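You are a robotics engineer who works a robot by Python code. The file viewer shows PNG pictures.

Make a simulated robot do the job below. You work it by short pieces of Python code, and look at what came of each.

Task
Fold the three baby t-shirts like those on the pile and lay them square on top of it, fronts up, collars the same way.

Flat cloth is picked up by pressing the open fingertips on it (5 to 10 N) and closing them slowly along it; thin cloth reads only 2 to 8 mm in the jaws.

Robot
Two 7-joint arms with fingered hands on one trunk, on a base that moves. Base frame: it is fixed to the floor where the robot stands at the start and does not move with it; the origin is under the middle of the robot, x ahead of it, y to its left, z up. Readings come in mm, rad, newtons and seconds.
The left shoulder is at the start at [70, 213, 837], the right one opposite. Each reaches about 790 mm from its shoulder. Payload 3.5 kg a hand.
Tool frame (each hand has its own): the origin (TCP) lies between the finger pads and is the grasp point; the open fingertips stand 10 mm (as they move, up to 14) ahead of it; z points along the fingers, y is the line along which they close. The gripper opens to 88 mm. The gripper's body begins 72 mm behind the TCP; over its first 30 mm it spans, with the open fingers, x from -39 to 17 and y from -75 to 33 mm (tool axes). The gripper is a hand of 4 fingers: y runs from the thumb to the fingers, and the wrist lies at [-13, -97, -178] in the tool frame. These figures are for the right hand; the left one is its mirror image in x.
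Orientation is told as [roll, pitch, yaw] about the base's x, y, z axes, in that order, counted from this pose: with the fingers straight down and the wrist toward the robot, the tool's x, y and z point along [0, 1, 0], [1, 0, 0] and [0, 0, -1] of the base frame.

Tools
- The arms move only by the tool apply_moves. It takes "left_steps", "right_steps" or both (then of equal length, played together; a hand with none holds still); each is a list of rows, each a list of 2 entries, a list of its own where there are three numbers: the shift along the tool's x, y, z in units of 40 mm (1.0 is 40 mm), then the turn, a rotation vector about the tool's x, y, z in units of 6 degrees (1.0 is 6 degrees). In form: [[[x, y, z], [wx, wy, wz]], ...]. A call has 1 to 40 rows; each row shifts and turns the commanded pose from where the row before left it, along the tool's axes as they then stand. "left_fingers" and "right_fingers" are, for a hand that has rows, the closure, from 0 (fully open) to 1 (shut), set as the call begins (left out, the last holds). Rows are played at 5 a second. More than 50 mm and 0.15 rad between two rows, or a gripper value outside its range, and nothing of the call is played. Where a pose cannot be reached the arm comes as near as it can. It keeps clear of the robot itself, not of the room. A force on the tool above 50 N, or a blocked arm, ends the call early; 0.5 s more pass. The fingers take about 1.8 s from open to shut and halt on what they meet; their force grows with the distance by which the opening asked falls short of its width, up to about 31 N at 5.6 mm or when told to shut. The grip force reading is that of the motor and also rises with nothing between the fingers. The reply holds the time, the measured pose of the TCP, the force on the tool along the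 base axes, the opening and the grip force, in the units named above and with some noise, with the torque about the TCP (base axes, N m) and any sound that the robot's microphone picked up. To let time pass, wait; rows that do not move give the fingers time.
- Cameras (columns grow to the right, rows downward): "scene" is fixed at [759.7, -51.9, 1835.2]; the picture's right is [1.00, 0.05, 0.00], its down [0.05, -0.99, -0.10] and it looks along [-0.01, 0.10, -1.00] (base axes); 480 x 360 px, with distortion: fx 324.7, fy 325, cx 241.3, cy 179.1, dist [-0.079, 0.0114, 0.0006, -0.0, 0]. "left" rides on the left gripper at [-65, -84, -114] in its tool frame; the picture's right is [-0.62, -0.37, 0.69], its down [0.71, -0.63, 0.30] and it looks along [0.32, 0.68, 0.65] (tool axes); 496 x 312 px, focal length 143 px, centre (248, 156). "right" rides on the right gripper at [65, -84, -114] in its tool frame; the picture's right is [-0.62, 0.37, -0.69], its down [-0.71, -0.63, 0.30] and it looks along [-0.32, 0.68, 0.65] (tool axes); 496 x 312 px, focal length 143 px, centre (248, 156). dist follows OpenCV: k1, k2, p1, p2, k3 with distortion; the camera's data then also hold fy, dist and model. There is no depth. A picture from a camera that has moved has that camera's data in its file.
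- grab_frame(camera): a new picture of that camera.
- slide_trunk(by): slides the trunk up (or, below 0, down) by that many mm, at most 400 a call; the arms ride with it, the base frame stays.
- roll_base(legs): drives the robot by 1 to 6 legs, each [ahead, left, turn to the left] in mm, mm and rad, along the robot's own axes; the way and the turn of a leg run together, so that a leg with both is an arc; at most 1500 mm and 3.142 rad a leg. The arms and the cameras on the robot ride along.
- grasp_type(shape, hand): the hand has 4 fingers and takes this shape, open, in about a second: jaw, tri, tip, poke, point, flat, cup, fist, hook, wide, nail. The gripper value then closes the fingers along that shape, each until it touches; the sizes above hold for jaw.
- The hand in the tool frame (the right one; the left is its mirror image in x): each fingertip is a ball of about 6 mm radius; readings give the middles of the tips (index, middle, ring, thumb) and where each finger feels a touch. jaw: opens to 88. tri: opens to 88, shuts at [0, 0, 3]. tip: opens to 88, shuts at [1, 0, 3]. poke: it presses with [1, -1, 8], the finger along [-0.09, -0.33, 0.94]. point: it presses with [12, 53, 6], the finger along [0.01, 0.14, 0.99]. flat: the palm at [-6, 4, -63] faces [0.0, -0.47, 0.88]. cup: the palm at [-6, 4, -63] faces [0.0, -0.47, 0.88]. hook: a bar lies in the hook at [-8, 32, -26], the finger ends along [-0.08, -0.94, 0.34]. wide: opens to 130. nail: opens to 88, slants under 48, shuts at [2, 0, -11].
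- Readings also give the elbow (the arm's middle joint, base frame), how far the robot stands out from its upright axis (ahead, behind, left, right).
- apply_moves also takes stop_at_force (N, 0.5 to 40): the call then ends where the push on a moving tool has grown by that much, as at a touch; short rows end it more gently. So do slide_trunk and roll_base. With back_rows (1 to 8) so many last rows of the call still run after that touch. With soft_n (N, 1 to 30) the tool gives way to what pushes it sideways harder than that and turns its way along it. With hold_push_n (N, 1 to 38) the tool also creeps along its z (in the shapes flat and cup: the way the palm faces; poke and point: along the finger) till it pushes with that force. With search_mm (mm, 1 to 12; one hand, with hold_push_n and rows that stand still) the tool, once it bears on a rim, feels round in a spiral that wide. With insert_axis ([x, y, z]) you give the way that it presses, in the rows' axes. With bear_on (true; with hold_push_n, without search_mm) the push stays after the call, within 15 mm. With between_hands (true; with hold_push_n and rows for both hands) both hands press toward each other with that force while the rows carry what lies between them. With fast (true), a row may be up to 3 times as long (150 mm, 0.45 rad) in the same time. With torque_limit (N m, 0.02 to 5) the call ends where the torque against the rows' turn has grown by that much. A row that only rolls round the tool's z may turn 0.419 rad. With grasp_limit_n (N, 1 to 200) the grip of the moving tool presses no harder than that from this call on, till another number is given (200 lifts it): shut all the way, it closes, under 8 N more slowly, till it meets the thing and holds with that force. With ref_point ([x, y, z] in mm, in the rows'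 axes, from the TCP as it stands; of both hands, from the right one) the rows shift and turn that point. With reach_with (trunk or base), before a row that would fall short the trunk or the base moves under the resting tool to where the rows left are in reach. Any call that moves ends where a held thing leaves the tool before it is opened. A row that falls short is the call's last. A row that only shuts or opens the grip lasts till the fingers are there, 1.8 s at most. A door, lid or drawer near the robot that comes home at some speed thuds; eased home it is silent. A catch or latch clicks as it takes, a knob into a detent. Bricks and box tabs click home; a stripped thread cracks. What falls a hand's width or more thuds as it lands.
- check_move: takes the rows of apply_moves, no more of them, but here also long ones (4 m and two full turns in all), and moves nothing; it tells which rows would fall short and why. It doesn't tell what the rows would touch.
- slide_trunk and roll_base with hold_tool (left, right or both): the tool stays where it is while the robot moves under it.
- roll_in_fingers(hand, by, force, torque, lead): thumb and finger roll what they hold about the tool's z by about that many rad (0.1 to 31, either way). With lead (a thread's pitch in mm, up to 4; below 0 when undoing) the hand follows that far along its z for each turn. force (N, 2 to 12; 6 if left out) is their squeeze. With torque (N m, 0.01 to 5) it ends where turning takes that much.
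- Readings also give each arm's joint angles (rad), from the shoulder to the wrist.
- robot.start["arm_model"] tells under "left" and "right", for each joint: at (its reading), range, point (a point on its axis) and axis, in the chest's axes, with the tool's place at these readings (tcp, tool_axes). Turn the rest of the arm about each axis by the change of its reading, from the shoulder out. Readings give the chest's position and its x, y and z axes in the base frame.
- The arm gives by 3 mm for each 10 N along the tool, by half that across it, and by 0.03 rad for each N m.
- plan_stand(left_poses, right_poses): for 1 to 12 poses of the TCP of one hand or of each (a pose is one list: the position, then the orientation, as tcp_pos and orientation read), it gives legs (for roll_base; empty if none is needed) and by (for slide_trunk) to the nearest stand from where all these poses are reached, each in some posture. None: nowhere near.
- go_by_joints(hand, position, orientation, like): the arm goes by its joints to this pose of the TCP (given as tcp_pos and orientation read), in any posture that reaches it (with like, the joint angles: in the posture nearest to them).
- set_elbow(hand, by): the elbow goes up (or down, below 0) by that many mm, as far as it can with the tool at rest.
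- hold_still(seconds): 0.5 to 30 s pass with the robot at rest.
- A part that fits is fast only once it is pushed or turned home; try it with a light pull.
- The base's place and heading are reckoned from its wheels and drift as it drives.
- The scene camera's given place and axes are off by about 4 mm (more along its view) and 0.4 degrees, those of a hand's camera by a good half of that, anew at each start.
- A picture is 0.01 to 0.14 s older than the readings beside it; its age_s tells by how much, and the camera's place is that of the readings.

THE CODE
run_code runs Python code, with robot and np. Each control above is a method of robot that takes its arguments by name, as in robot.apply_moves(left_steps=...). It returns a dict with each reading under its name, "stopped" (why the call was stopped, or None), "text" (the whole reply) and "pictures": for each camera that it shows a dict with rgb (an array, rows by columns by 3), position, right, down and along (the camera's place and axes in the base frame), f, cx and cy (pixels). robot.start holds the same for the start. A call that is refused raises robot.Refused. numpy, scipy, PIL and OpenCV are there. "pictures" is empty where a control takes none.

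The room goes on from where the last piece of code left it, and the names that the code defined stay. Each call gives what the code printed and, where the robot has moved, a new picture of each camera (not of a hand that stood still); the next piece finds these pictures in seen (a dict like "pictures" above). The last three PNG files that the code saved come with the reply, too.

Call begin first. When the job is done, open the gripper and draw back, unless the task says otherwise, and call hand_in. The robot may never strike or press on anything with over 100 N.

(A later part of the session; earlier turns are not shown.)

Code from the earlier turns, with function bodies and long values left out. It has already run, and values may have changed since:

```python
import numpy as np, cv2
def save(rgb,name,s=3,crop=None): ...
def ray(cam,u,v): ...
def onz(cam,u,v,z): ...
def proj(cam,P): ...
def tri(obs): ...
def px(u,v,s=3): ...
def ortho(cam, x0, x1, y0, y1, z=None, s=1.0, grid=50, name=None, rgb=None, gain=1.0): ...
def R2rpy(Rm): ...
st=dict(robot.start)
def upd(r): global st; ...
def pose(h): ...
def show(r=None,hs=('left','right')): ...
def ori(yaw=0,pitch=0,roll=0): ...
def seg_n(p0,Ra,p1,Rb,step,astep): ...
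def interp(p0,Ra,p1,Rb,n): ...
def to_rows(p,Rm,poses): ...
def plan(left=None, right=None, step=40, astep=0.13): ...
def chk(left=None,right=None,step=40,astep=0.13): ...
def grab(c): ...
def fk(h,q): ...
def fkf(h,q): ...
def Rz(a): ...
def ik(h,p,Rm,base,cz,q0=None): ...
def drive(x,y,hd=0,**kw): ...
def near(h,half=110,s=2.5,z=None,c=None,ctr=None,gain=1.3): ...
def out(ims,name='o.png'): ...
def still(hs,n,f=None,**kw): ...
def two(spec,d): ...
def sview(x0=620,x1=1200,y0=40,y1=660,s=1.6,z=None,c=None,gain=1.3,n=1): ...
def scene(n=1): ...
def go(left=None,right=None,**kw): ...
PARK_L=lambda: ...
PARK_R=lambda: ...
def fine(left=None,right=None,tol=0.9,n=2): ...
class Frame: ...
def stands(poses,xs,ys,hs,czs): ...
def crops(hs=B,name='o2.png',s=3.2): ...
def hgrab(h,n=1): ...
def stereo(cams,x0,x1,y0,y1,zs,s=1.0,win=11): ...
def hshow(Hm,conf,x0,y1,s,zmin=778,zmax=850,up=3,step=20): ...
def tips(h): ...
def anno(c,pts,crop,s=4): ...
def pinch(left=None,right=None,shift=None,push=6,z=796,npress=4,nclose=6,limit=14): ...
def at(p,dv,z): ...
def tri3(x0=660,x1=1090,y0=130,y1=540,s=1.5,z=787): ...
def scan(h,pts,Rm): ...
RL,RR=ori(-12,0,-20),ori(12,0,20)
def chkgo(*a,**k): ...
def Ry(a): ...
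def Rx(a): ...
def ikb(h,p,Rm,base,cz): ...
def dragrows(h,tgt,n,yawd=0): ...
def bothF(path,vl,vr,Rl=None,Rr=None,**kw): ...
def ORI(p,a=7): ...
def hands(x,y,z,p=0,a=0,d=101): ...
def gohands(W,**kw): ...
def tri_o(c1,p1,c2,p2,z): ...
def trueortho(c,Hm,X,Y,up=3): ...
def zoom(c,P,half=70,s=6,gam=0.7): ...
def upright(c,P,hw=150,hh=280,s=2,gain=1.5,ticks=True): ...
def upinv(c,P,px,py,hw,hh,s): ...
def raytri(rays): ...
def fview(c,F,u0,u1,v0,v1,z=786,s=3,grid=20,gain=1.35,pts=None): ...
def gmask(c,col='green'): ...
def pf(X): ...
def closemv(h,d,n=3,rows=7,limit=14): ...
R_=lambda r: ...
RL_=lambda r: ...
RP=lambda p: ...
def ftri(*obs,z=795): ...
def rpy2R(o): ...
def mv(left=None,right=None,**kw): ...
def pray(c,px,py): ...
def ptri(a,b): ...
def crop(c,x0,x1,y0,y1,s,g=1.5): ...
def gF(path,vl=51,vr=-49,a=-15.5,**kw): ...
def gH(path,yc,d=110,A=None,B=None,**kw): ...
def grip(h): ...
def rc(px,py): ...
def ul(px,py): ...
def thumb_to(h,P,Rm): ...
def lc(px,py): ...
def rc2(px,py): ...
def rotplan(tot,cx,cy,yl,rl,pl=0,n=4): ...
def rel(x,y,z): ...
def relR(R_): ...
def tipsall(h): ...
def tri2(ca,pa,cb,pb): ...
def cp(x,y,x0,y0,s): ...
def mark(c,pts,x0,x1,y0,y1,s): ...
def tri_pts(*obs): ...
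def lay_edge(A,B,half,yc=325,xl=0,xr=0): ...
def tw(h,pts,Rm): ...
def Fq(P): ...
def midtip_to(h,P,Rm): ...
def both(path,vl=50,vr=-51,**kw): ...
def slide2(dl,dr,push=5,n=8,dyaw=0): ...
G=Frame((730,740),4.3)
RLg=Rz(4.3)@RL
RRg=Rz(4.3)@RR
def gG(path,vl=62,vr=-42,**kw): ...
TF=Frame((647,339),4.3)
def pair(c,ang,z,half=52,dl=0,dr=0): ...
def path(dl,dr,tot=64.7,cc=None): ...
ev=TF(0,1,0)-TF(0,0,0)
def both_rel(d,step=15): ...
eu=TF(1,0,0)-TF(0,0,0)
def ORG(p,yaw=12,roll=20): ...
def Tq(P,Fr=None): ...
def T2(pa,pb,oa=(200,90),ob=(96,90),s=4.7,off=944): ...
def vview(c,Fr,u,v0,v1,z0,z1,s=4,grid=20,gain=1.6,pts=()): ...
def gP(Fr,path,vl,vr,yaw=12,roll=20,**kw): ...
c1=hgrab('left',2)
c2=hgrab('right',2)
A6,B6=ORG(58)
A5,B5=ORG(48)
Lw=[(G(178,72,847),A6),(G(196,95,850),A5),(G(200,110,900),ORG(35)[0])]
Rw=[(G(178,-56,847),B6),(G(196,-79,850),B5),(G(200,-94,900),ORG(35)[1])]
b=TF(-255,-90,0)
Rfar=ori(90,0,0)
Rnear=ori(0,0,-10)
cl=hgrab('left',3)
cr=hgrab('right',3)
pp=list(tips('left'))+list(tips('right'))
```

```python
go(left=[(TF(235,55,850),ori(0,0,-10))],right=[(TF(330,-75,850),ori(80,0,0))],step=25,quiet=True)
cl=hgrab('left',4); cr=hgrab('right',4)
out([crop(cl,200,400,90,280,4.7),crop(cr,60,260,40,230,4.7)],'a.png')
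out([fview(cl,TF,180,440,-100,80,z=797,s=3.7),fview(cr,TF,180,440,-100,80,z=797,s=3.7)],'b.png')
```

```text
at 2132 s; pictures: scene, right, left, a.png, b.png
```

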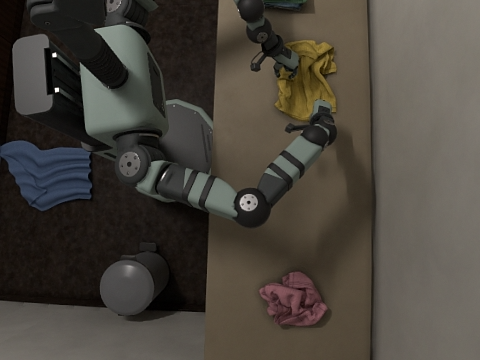

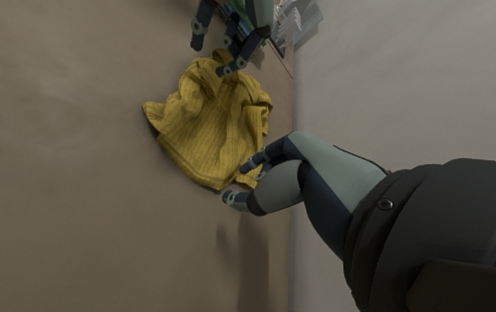

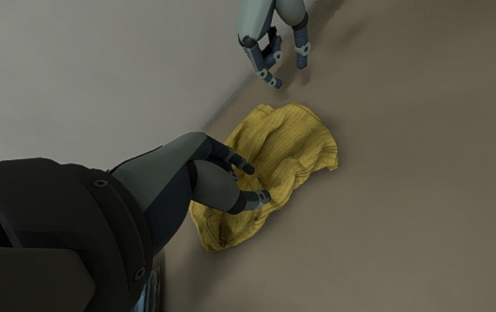

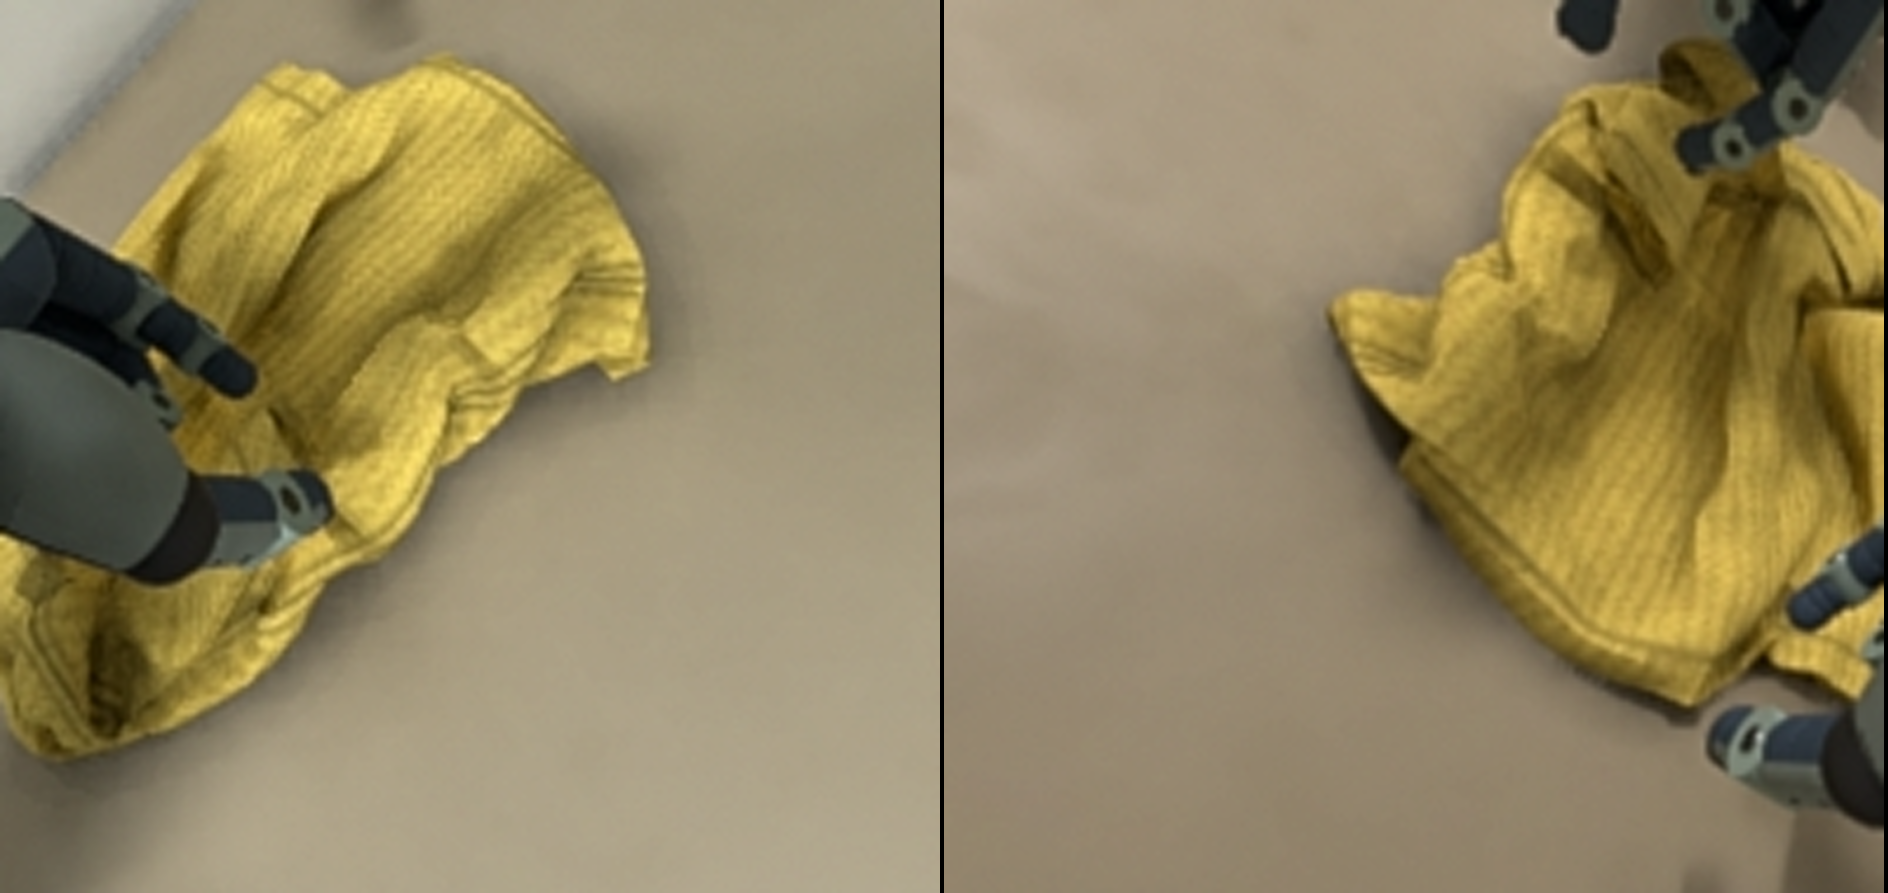

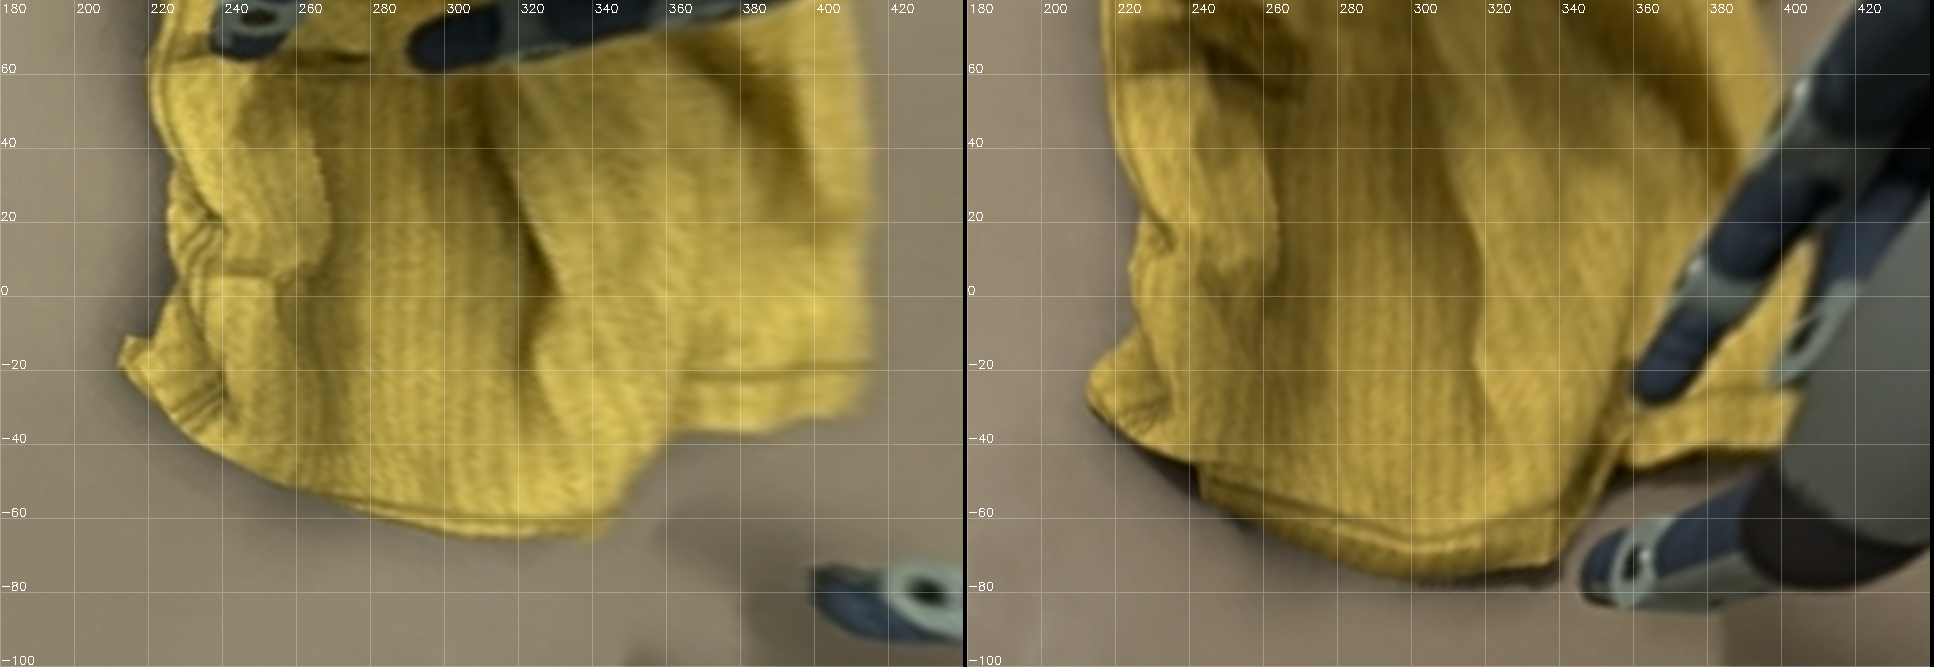

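```python
Rnear=ori(0,0,-10); Rfar=ori(92,0,0)
go(left=[(TF(235,-23,830),Rnear)],right=[(TF(405,-14,830),Rfar)],step=25,quiet=True,lf=0.74,rf=0.74)
pinch(left=(TF(235,-23,0),Rnear),right=(TF(405,-14,0),Rfar),push=6.5,z={'left':798,'right':794},limit=12)
go(left=[(TF(232,-20,820),Rnear),(TF(222,0,890),Rnear)],right=[(TF(405,-12,820),Rfar),(TF(408,0,890),Rfar)],step=12,quiet=True); show()
print([st[h+'_fingertips'][::3] for h in ('left','right')])
cl=hgrab('left',2); cr=hgrab('right',2)
out([crop(cl,180,400,80,280,4.2),crop(cr,70,290,60,260,4.2)],'a.png')
```

```text
t 2138.1 stopped None base [399.1, 232.0, 0.282] chestz 1045.9
  left [881.2, 331.6, 793.5] [-9.8  0.5 -0.3] F [-0.6, 1.1, 6.5] w 22.6 g 0.1
  right [1052.4, 354.9, 792.1] [-0.5  0.  92.3] F [0.3, 0.1, 5.0] w 23.4 g 0.1
t 2139.8 stopped None base [399.1, 231.9, 0.281] chestz 1045.8
  left [882.9, 331.2, 792.5] [-10.    0.2  -0.2] F [-0.8, -0.2, 7.0] w 0.0 g 11.9
  right [1052.4, 353.9, 790.8] [-0.5  0.  92.3] F [-0.1, -0.3, 6.9] w 0.1 g 12.3
[[[-1.9, 3.6, 3.5], [-0.3, -11.0, 3.7]], [[1.1, 2.8, 3.6], [-0.4, -8.9, 2.6]]]
t 2142.5 stopped None base [399.1, 231.9, 0.282] chestz 1042.8
  left [868.9, 356.7, 887.2] [-9.9  0.3 -0.2] F [-0.1, 0.1, 0.2] w 0.0 g 12.5
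  right [1054.7, 371.0, 886.4] [ 0.3  0.1 92. ] F [-0.3, -0.4, 0.1] w 0.1 g 11.7
[[[-1.9, 3.6, 3.5], [-0.3, -11.0, 3.7]], [[1.1, 2.8, 3.6], [-1.6, -8.2, 2.7]]]
at 2143 s; pictures: scene, right, left, a.png
```

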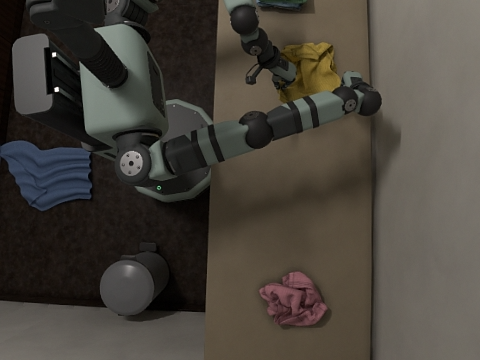

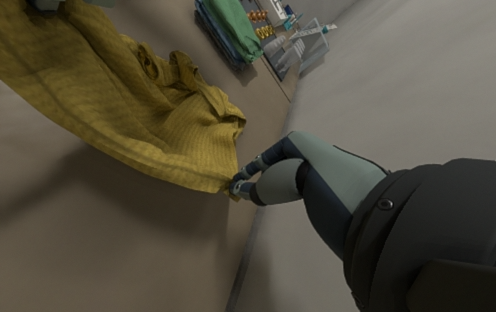

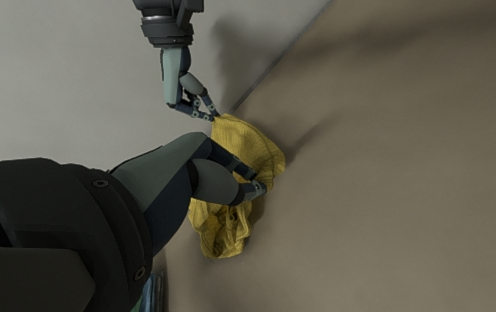

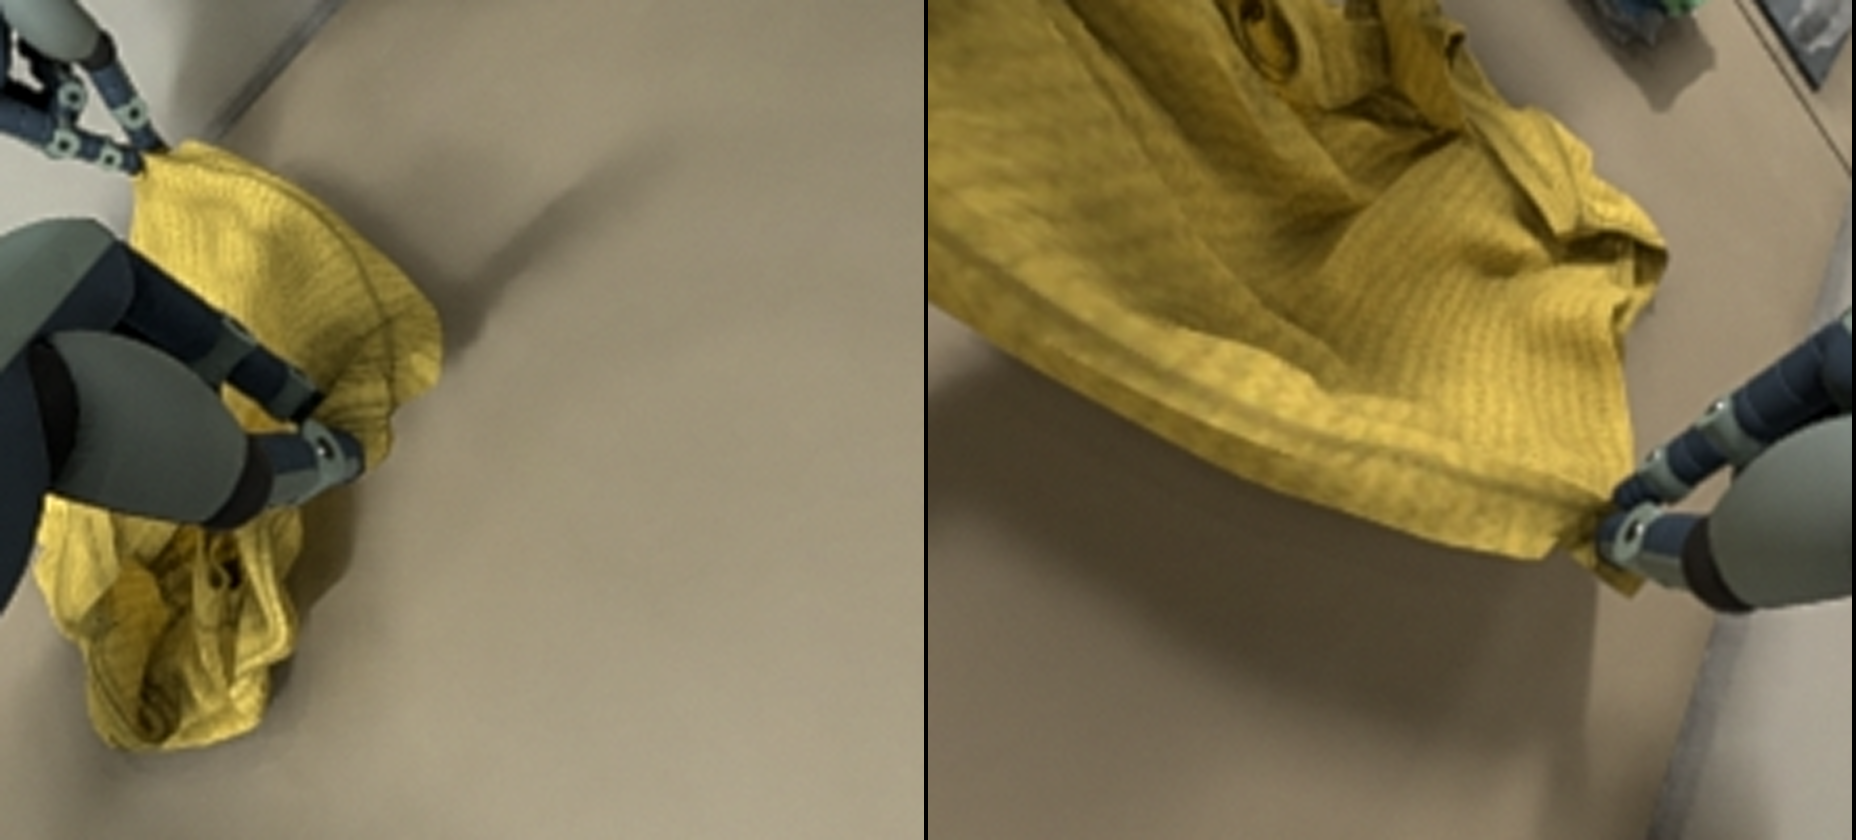

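```python
go(left=[(TF(205,20,1005),Rnear)],right=[(TF(395,20,1005),Rfar)],step=15,quiet=True)
upd(robot.slide_trunk(by=200)); show()
c0=(pose('left')[0]+pose('right')[0])/2; c1=rel(450,0,1205)
hd=np.degrees(st['robot x, y, heading'][2])
Ls=[];Rs=[]
for k in (0.25,0.5,0.75,1):
    a=94.3+(hd-94.3)*k; c=c0+(c1-c0)*k; e=Rz(a)@np.array([0,97,0.])
    Ls.append((c+e,ori(0+(hd-12-0)*k,0,-10-10*k))); Rs.append((c-e,ori(92+(hd+12-92)*k,0,20*k)))
print(chk(left=Ls,right=Rs)['text'])
go(left=Ls,right=Rs,step=18,quiet=True); show()
drive(260,300,4.3)
cl=hgrab('left',2); cr=hgrab('right',2)
out([crop(cl,160,440,20,280,3.3),crop(cr,56,336,20,280,3.3)],'a.png')
```

```text
t 2149.4 stopped None base [399.1, 231.9, 0.282] chestz 1238.7
  left [847.9, 372.8, 1202.5] [-9.7 -0.1 -0.1] F [-1.1, 0.6, 0.0] w 0.0 g 12.1
  right [1038.3, 388.0, 1203.9] [-0.2 -0.4 91.8] F [0.2, -0.2, -0.9] w 0.1 g 11.9
every row is in reach
left fingertips at the last pose, as now bent (base frame): [[808.0, 449.0, 1203.0], [801.0, 474.0, 1249.0], [798.0, 489.0, 1250.0], [795.0, 449.0, 1203.0]]
right fingertips at the last pose, as now bent (base frame): [[858.0, 267.0, 1204.0], [866.0, 242.0, 1250.0], [873.0, 228.0, 1251.0], [850.0, 259.0, 1203.0]]
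t 2153.7 stopped None base [399.1, 231.9, 0.282] chestz 1241.8
  left [803.5, 450.6, 1205.1] [-19.8  -0.2   4.1] F [0.0, 0.4, -0.2] w 0.0 g 12.4
  right [855.1, 263.1, 1207.1] [19.5  0.2 28.5] F [0.9, 0.6, -0.7] w 0.1 g 12.0
base [261.9, 299.7, 0.07] None
at 2157 s; pictures: scene, right, left, a.png
```

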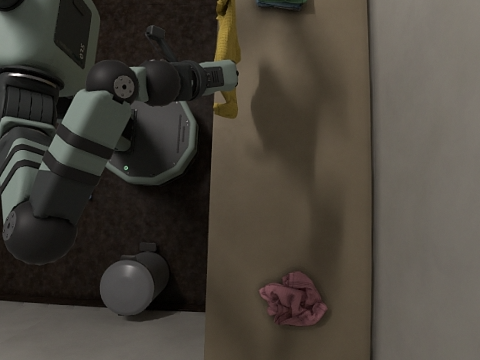

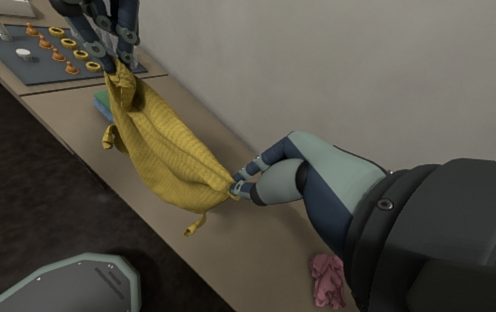

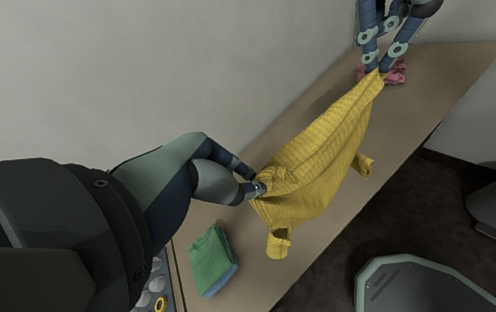

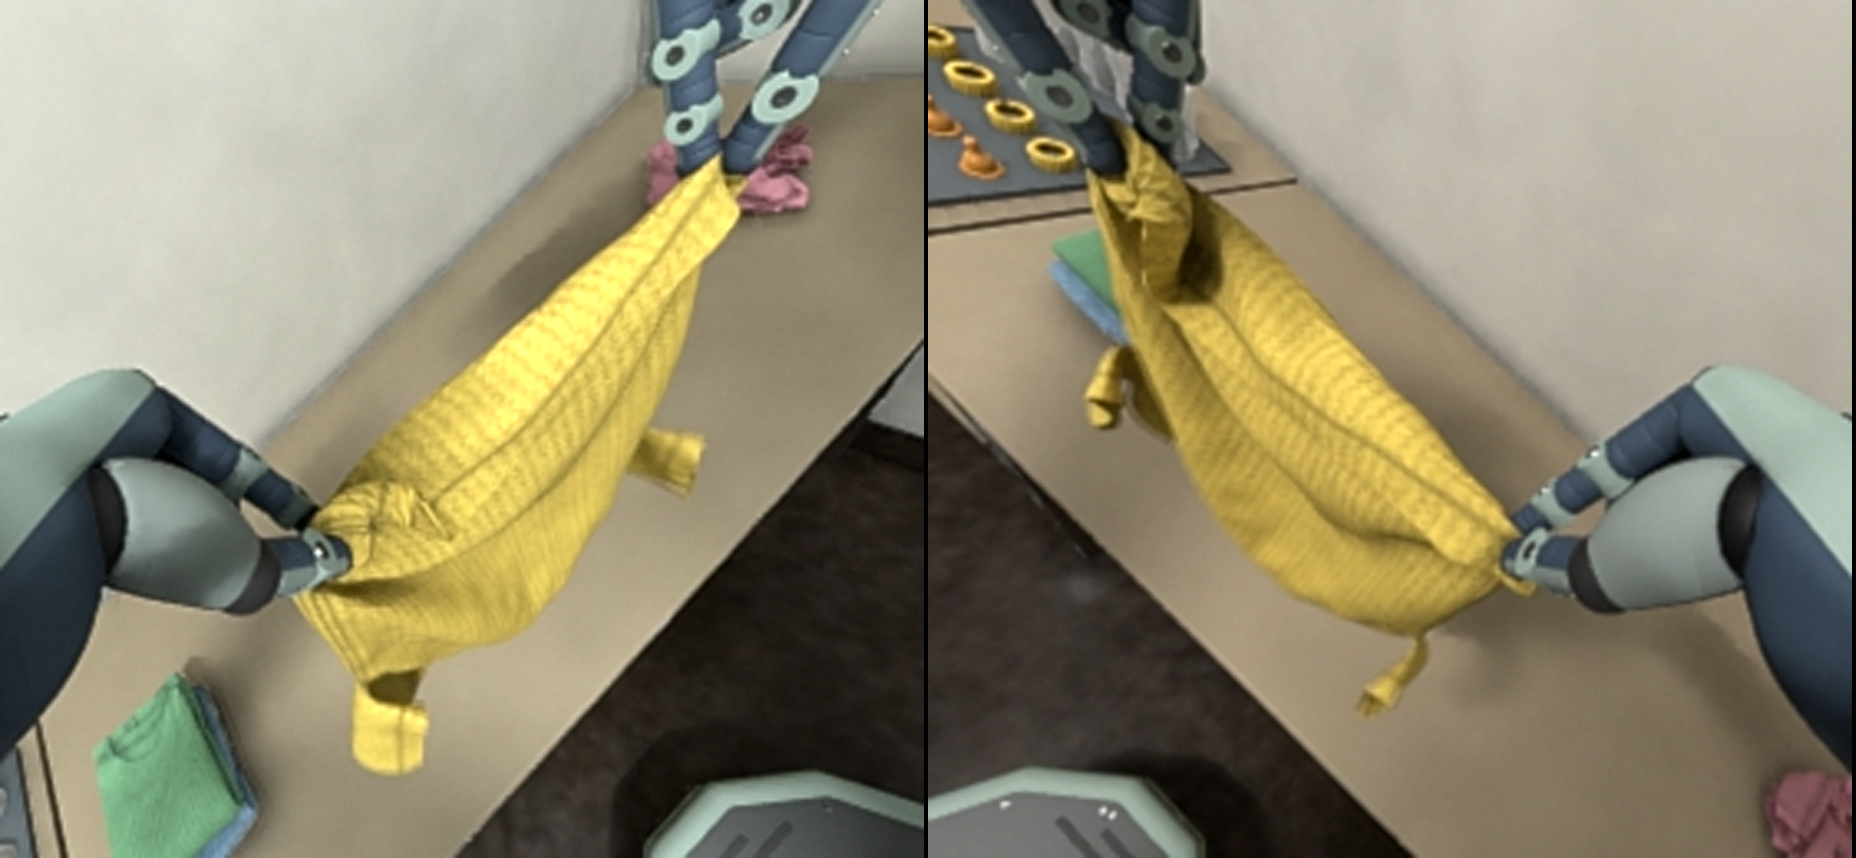

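```python
go(left=[(rel(437,104,1195),relR(RL))],right=[(rel(437,-104,1212),relR(RR))],step=10,quiet=True); show()
cl=hgrab('left',2); cr=hgrab('right',2)
out([fview(cl,TF,-100,300,-350,450,z=780,s=1.2,grid=50),fview(cr,TF,-100,300,-350,450,z=780,s=1.2,grid=50)],'b.png')
out([crop(cl,160,440,20,280,3.3),crop(cr,56,336,20,280,3.3)],'a.png')
```

```text
t 2160.0 stopped None base [261.9, 299.7, 0.07] chestz 1241.6
  left [691.2, 434.3, 1194.3] [-20.    0.1  -7.7] F [-0.5, 0.4, -0.3] w 0.0 g 12.5
  right [704.8, 226.0, 1211.6] [20.2  0.2 16. ] F [-0.2, 0.4, 0.2] w 0.1 g 11.9
at 2160 s; pictures: scene, right, left, b.png, a.png
```

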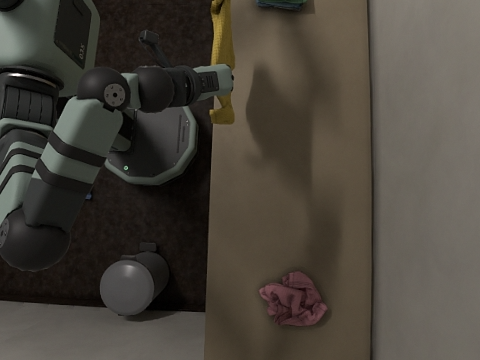

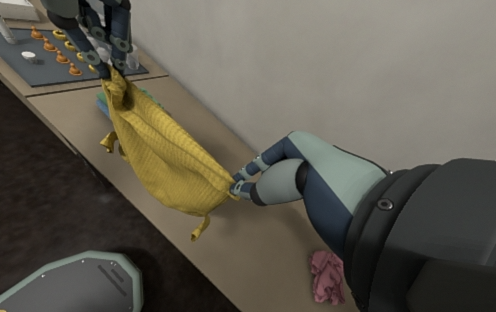

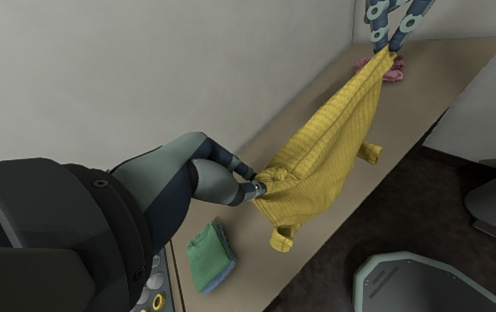

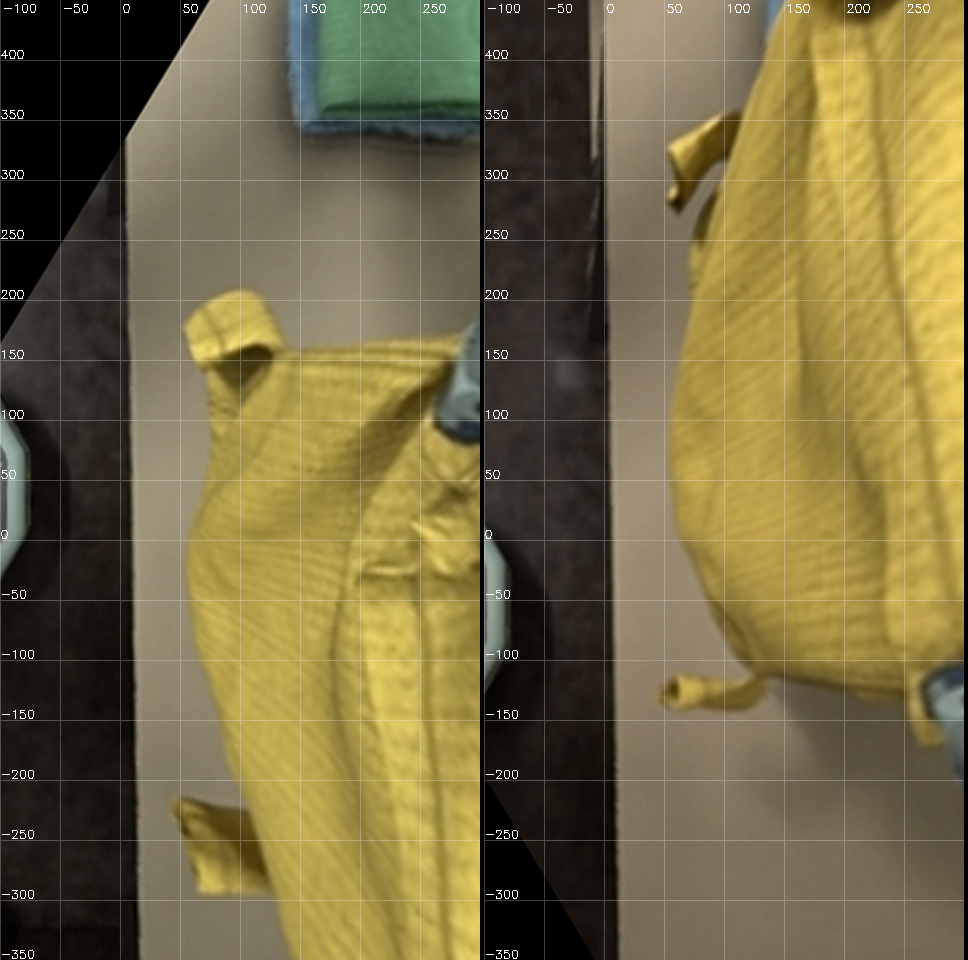

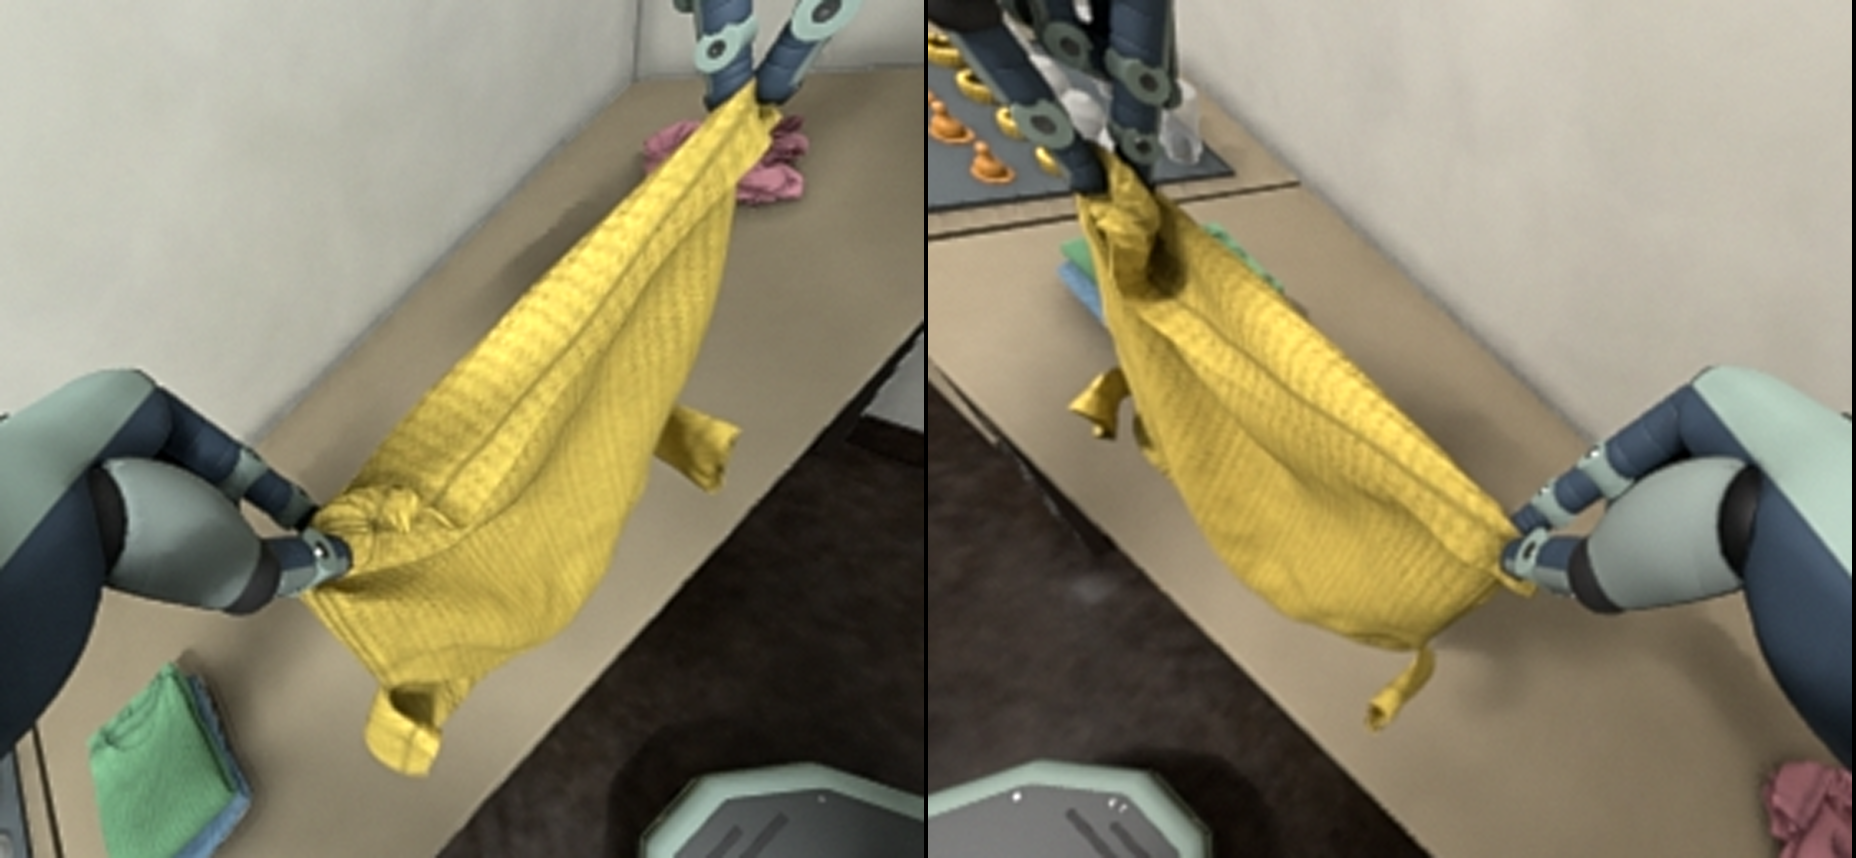

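```python
def lay_T(half=104,vc=-10,ul=0,ur=0,zl=0,zr=0,u0=6):
    b=TF(u0-470,vc,0); drive(b[0],b[1],4.3)
    upd(robot.slide_trunk(by=1040-st['chest_position'][2] if 'chest_position' in st else -200))
    P_=[(-20,960),(45,878),(135,830)]
    go(left=[(TF(u0+u+ul*k,vc+half,z+zl*(1-k)),RLg) for (u,z),k in zip(P_,(0,.6,1))],right=[(TF(u0+u+ur*k,vc-half,z+zr*(1-k)),RRg) for (u,z),k in zip(P_,(0,.6,1))],step=20,quiet=True)
    b=TF(u0-295,vc,0); drive(b[0],b[1],4.3); show()
print([k for k in st if 'chest' in k])
lay_T(ul=-14,zl=-16)
cl=hgrab('left',2); cr=hgrab('right',2); cs=scene(3)
out([cl['rgb'],cr['rgb']],'a.png'); out([fview(cs,TF,-60,420,-250,230,z=785,s=2)],'b.png')
```

```text
['chest position', 'chest axes']
base [184.1, 297.9, 0.072] None
base [362.1, 306.5, 0.069] None
t 2172.5 stopped None base [362.1, 306.5, 0.069] chestz 1039.7
  left [942.6, 451.6, 828.8] [-20.   -0.1  -7.8] F [-1.1, -0.2, -0.8] w 0.0 g 11.9
  right [972.8, 245.3, 828.5] [20.1 -0.3 16.3] F [0.4, 0.2, -0.6] w 0.1 g 11.9
at 2172 s; pictures: scene, right, left, a.png, b.png
```

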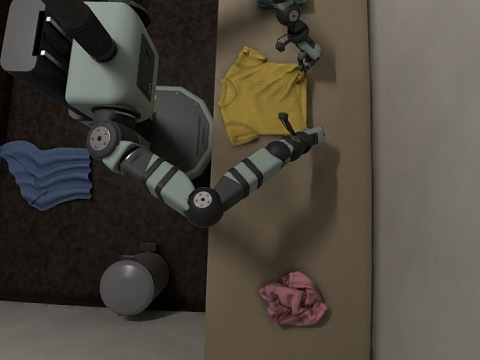

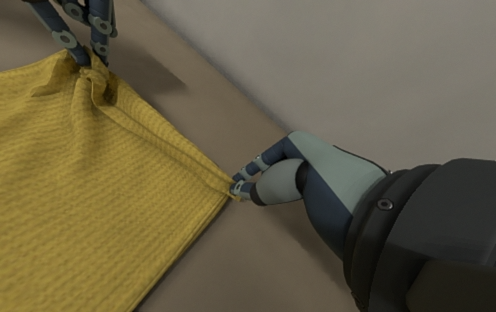

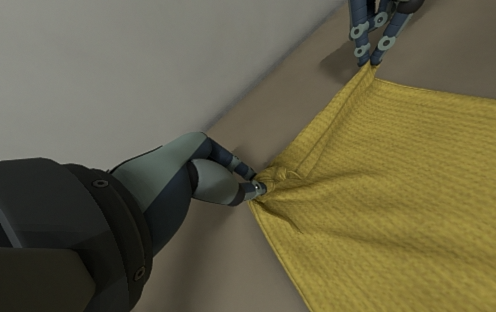

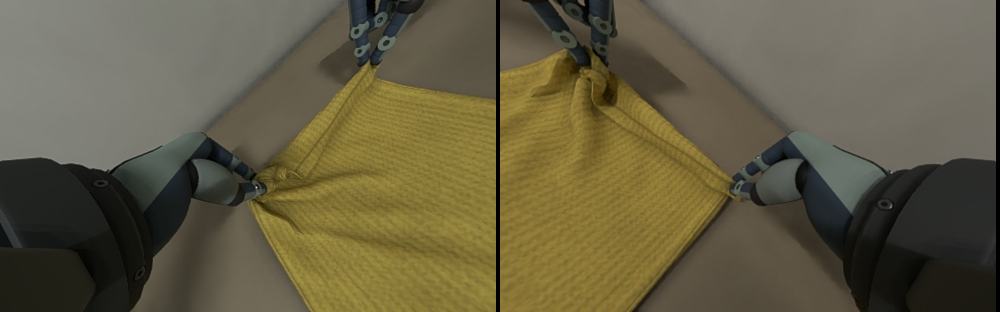

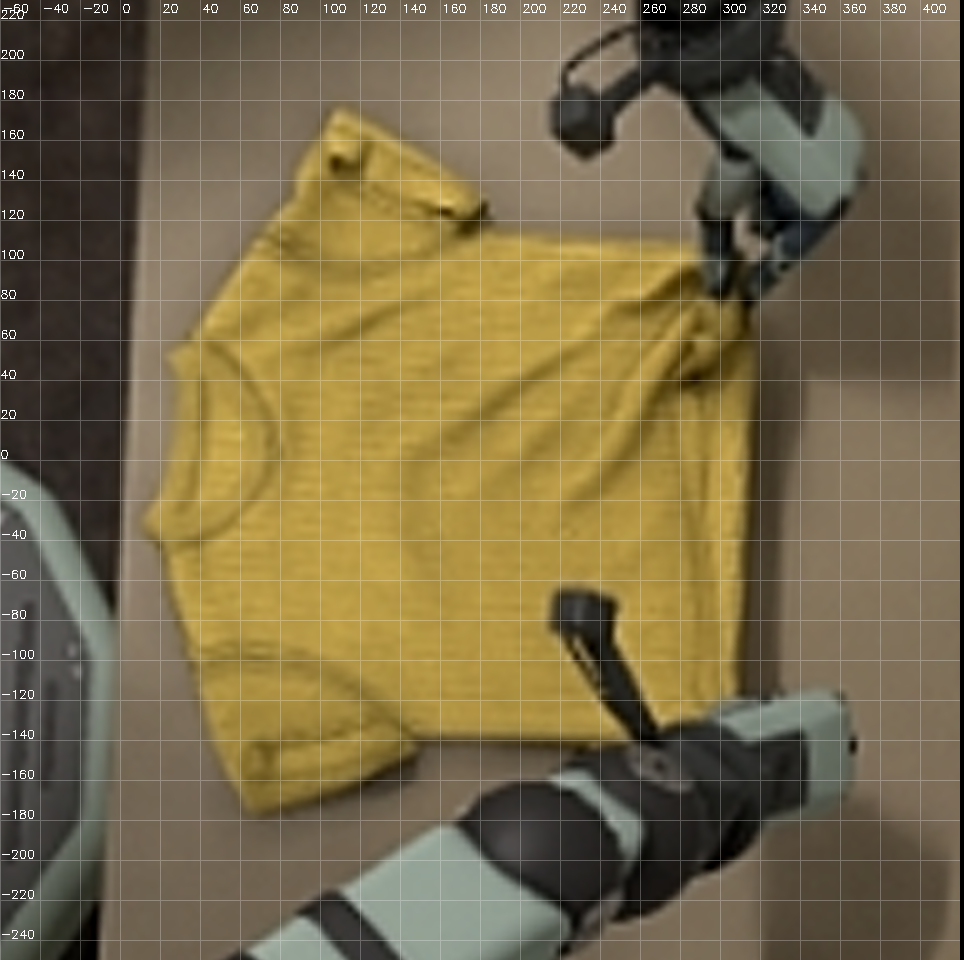

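```python
pl=pose('left')[0]; pr=pose('right')[0]
go(left=[(pl+eu*14+ev*3+[0,0,-22],RLg)],right=[(pr+eu*30+[0,0,-26],RRg)],step=8,quiet=True)
still(('left','right'),6,f=0.6)
both_rel(np.array([0,0,50]),step=12)
go(left=[(TF(250,230,920),RLg)],right=[(TF(250,-280,920),RRg)],step=35,quiet=True)
cl=hgrab('left',2); cr=hgrab('right',2); cs=scene(4)
out([crop(cl,230,496,60,312,3.5),crop(cr,0,266,60,312,3.5)],'a.png'); out([fview(cs,TF,-20,420,-240,220,z=785,s=2.6)],'b.png')
```

```text
at 2180 s; pictures: scene, right, left, a.png, b.png
```

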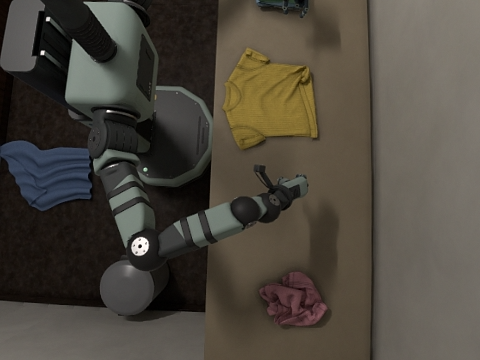

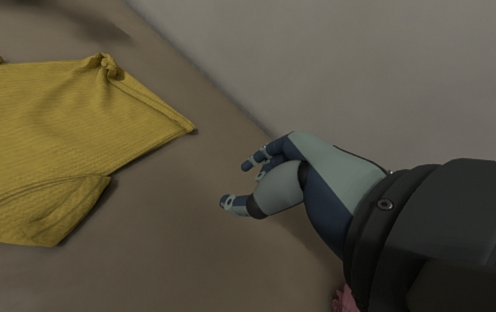

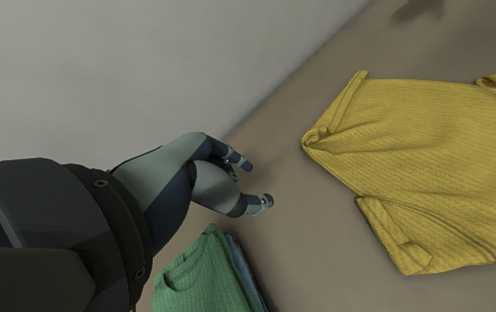

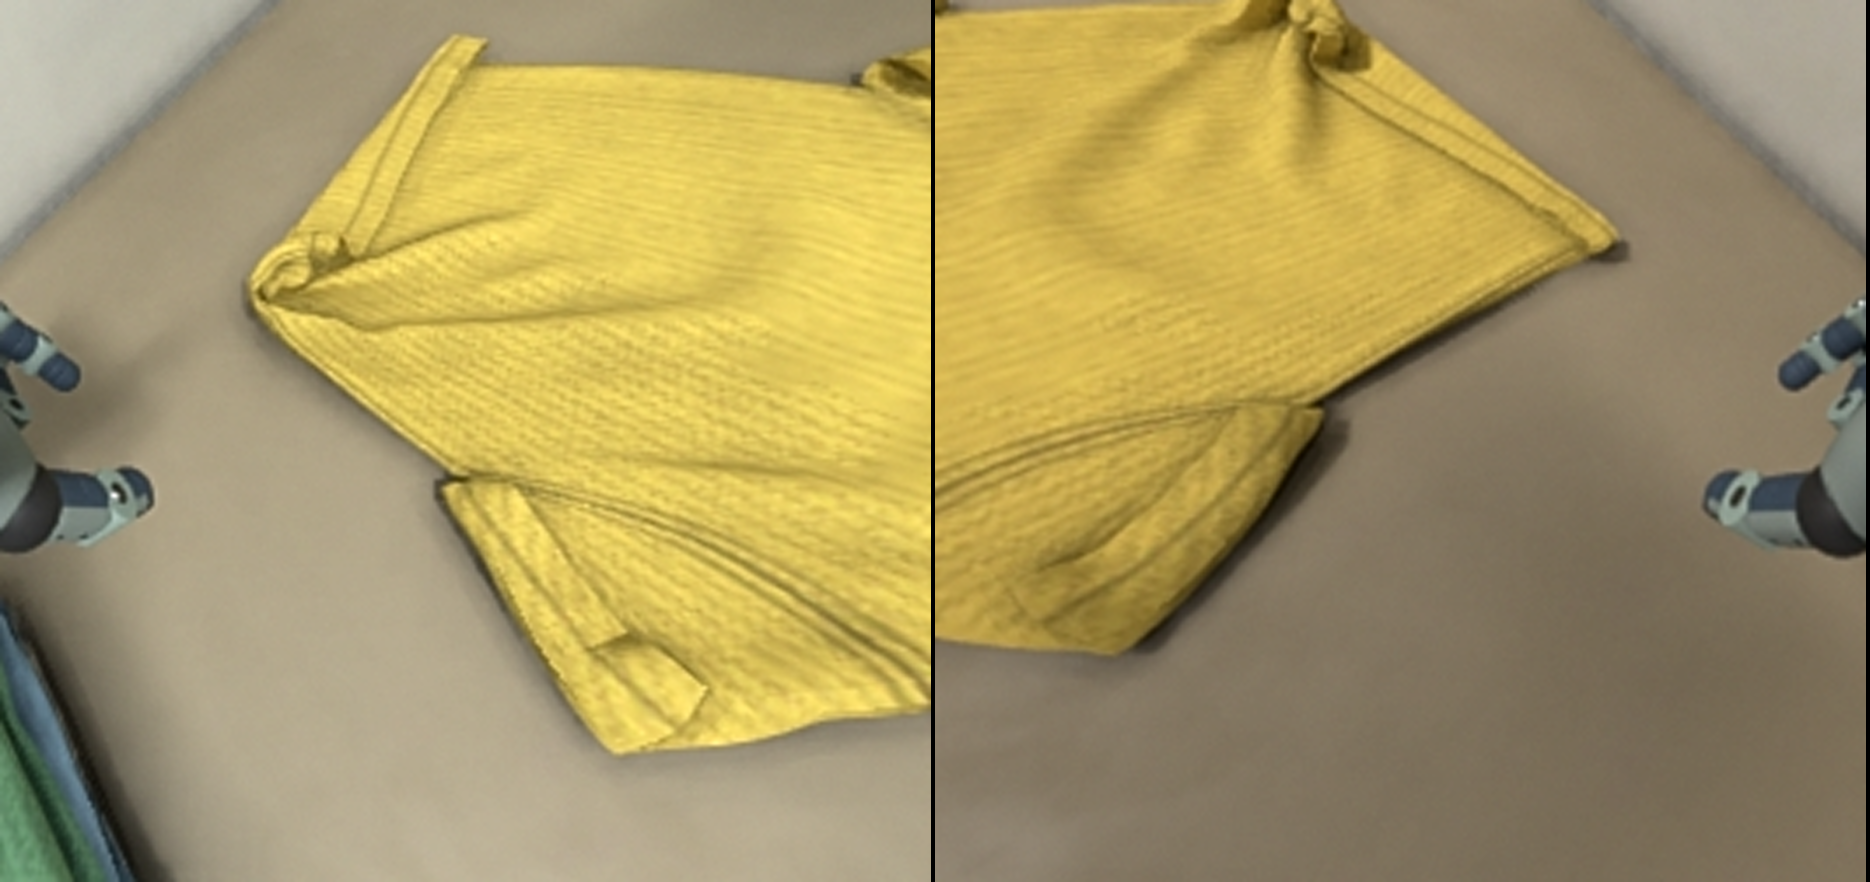

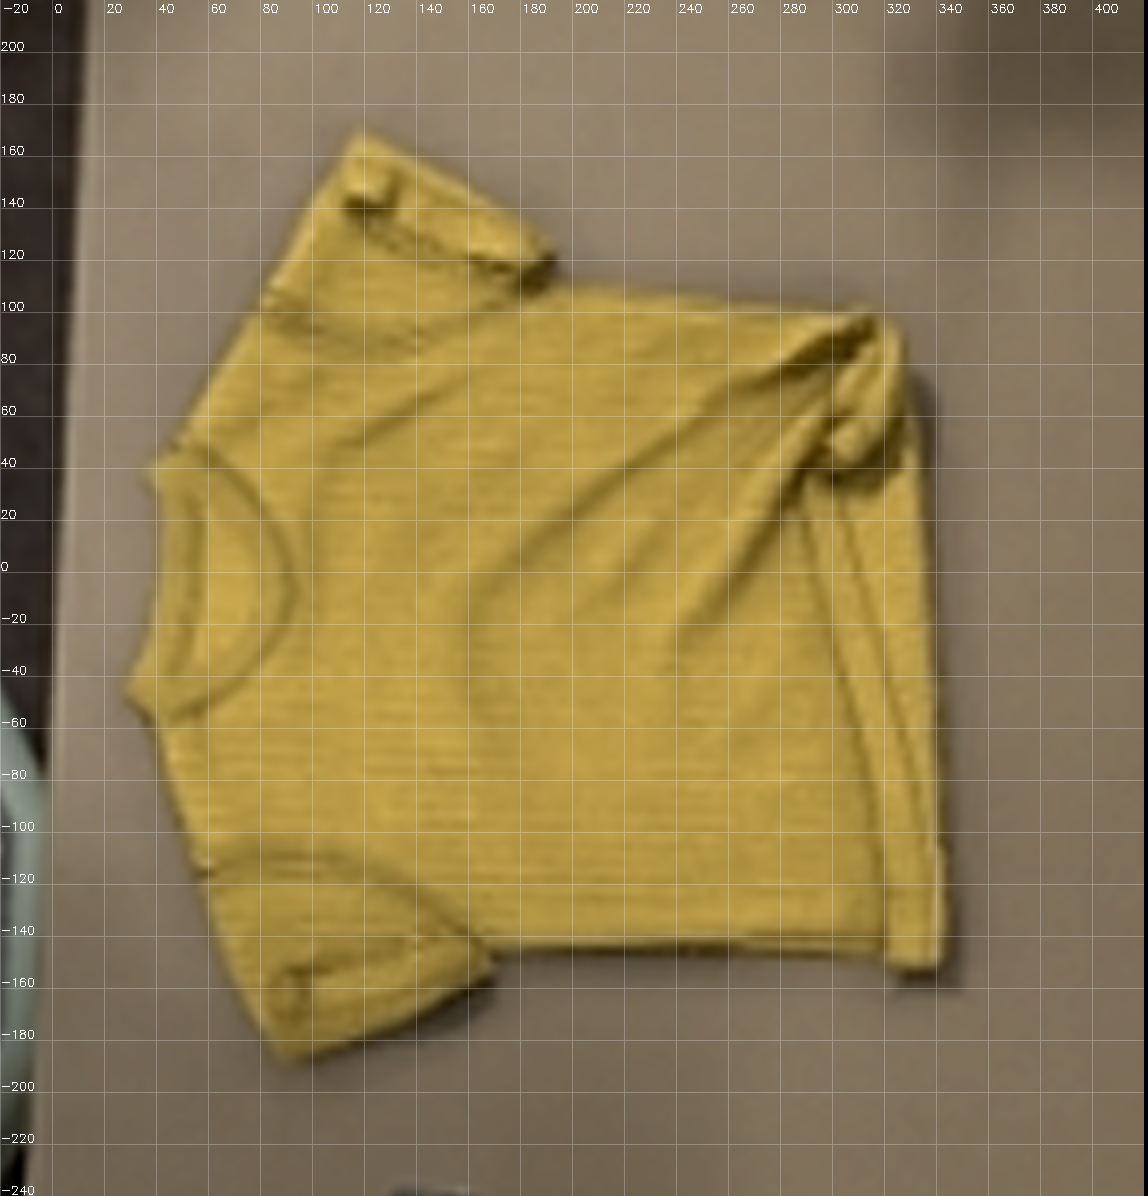

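```python
PL=Rz(4.3)@Ry(-20)@ori(-5,0,-12); PR=Rz(4.3)@Ry(-20)@ori(5,0,12)
b=TF(-265,-10,0); drive(b[0],b[1],4.3)
go(left=tw('left',[TF(255,40,850)],PL),right=tw('right',[TF(270,-75,850)],PR),step=35,quiet=True,lf=0.6,rf=0.6)
cl=hgrab('left',2); cr=hgrab('right',2)
pp=[tips('left')[1],tips('right')[1]]
out([fview(cl,TF,160,420,-170,150,z=787,s=3,pts=pp),fview(cr,TF,160,420,-170,150,z=787,s=3,pts=pp)],'b.png')
out([crop(cl,200,440,60,290,3.9),crop(cr,56,296,60,290,3.9)],'a.png')
```

```text
base [384.1, 310.1, 0.073] None
at 2184 s; pictures: scene, right, left, b.png, a.png
```

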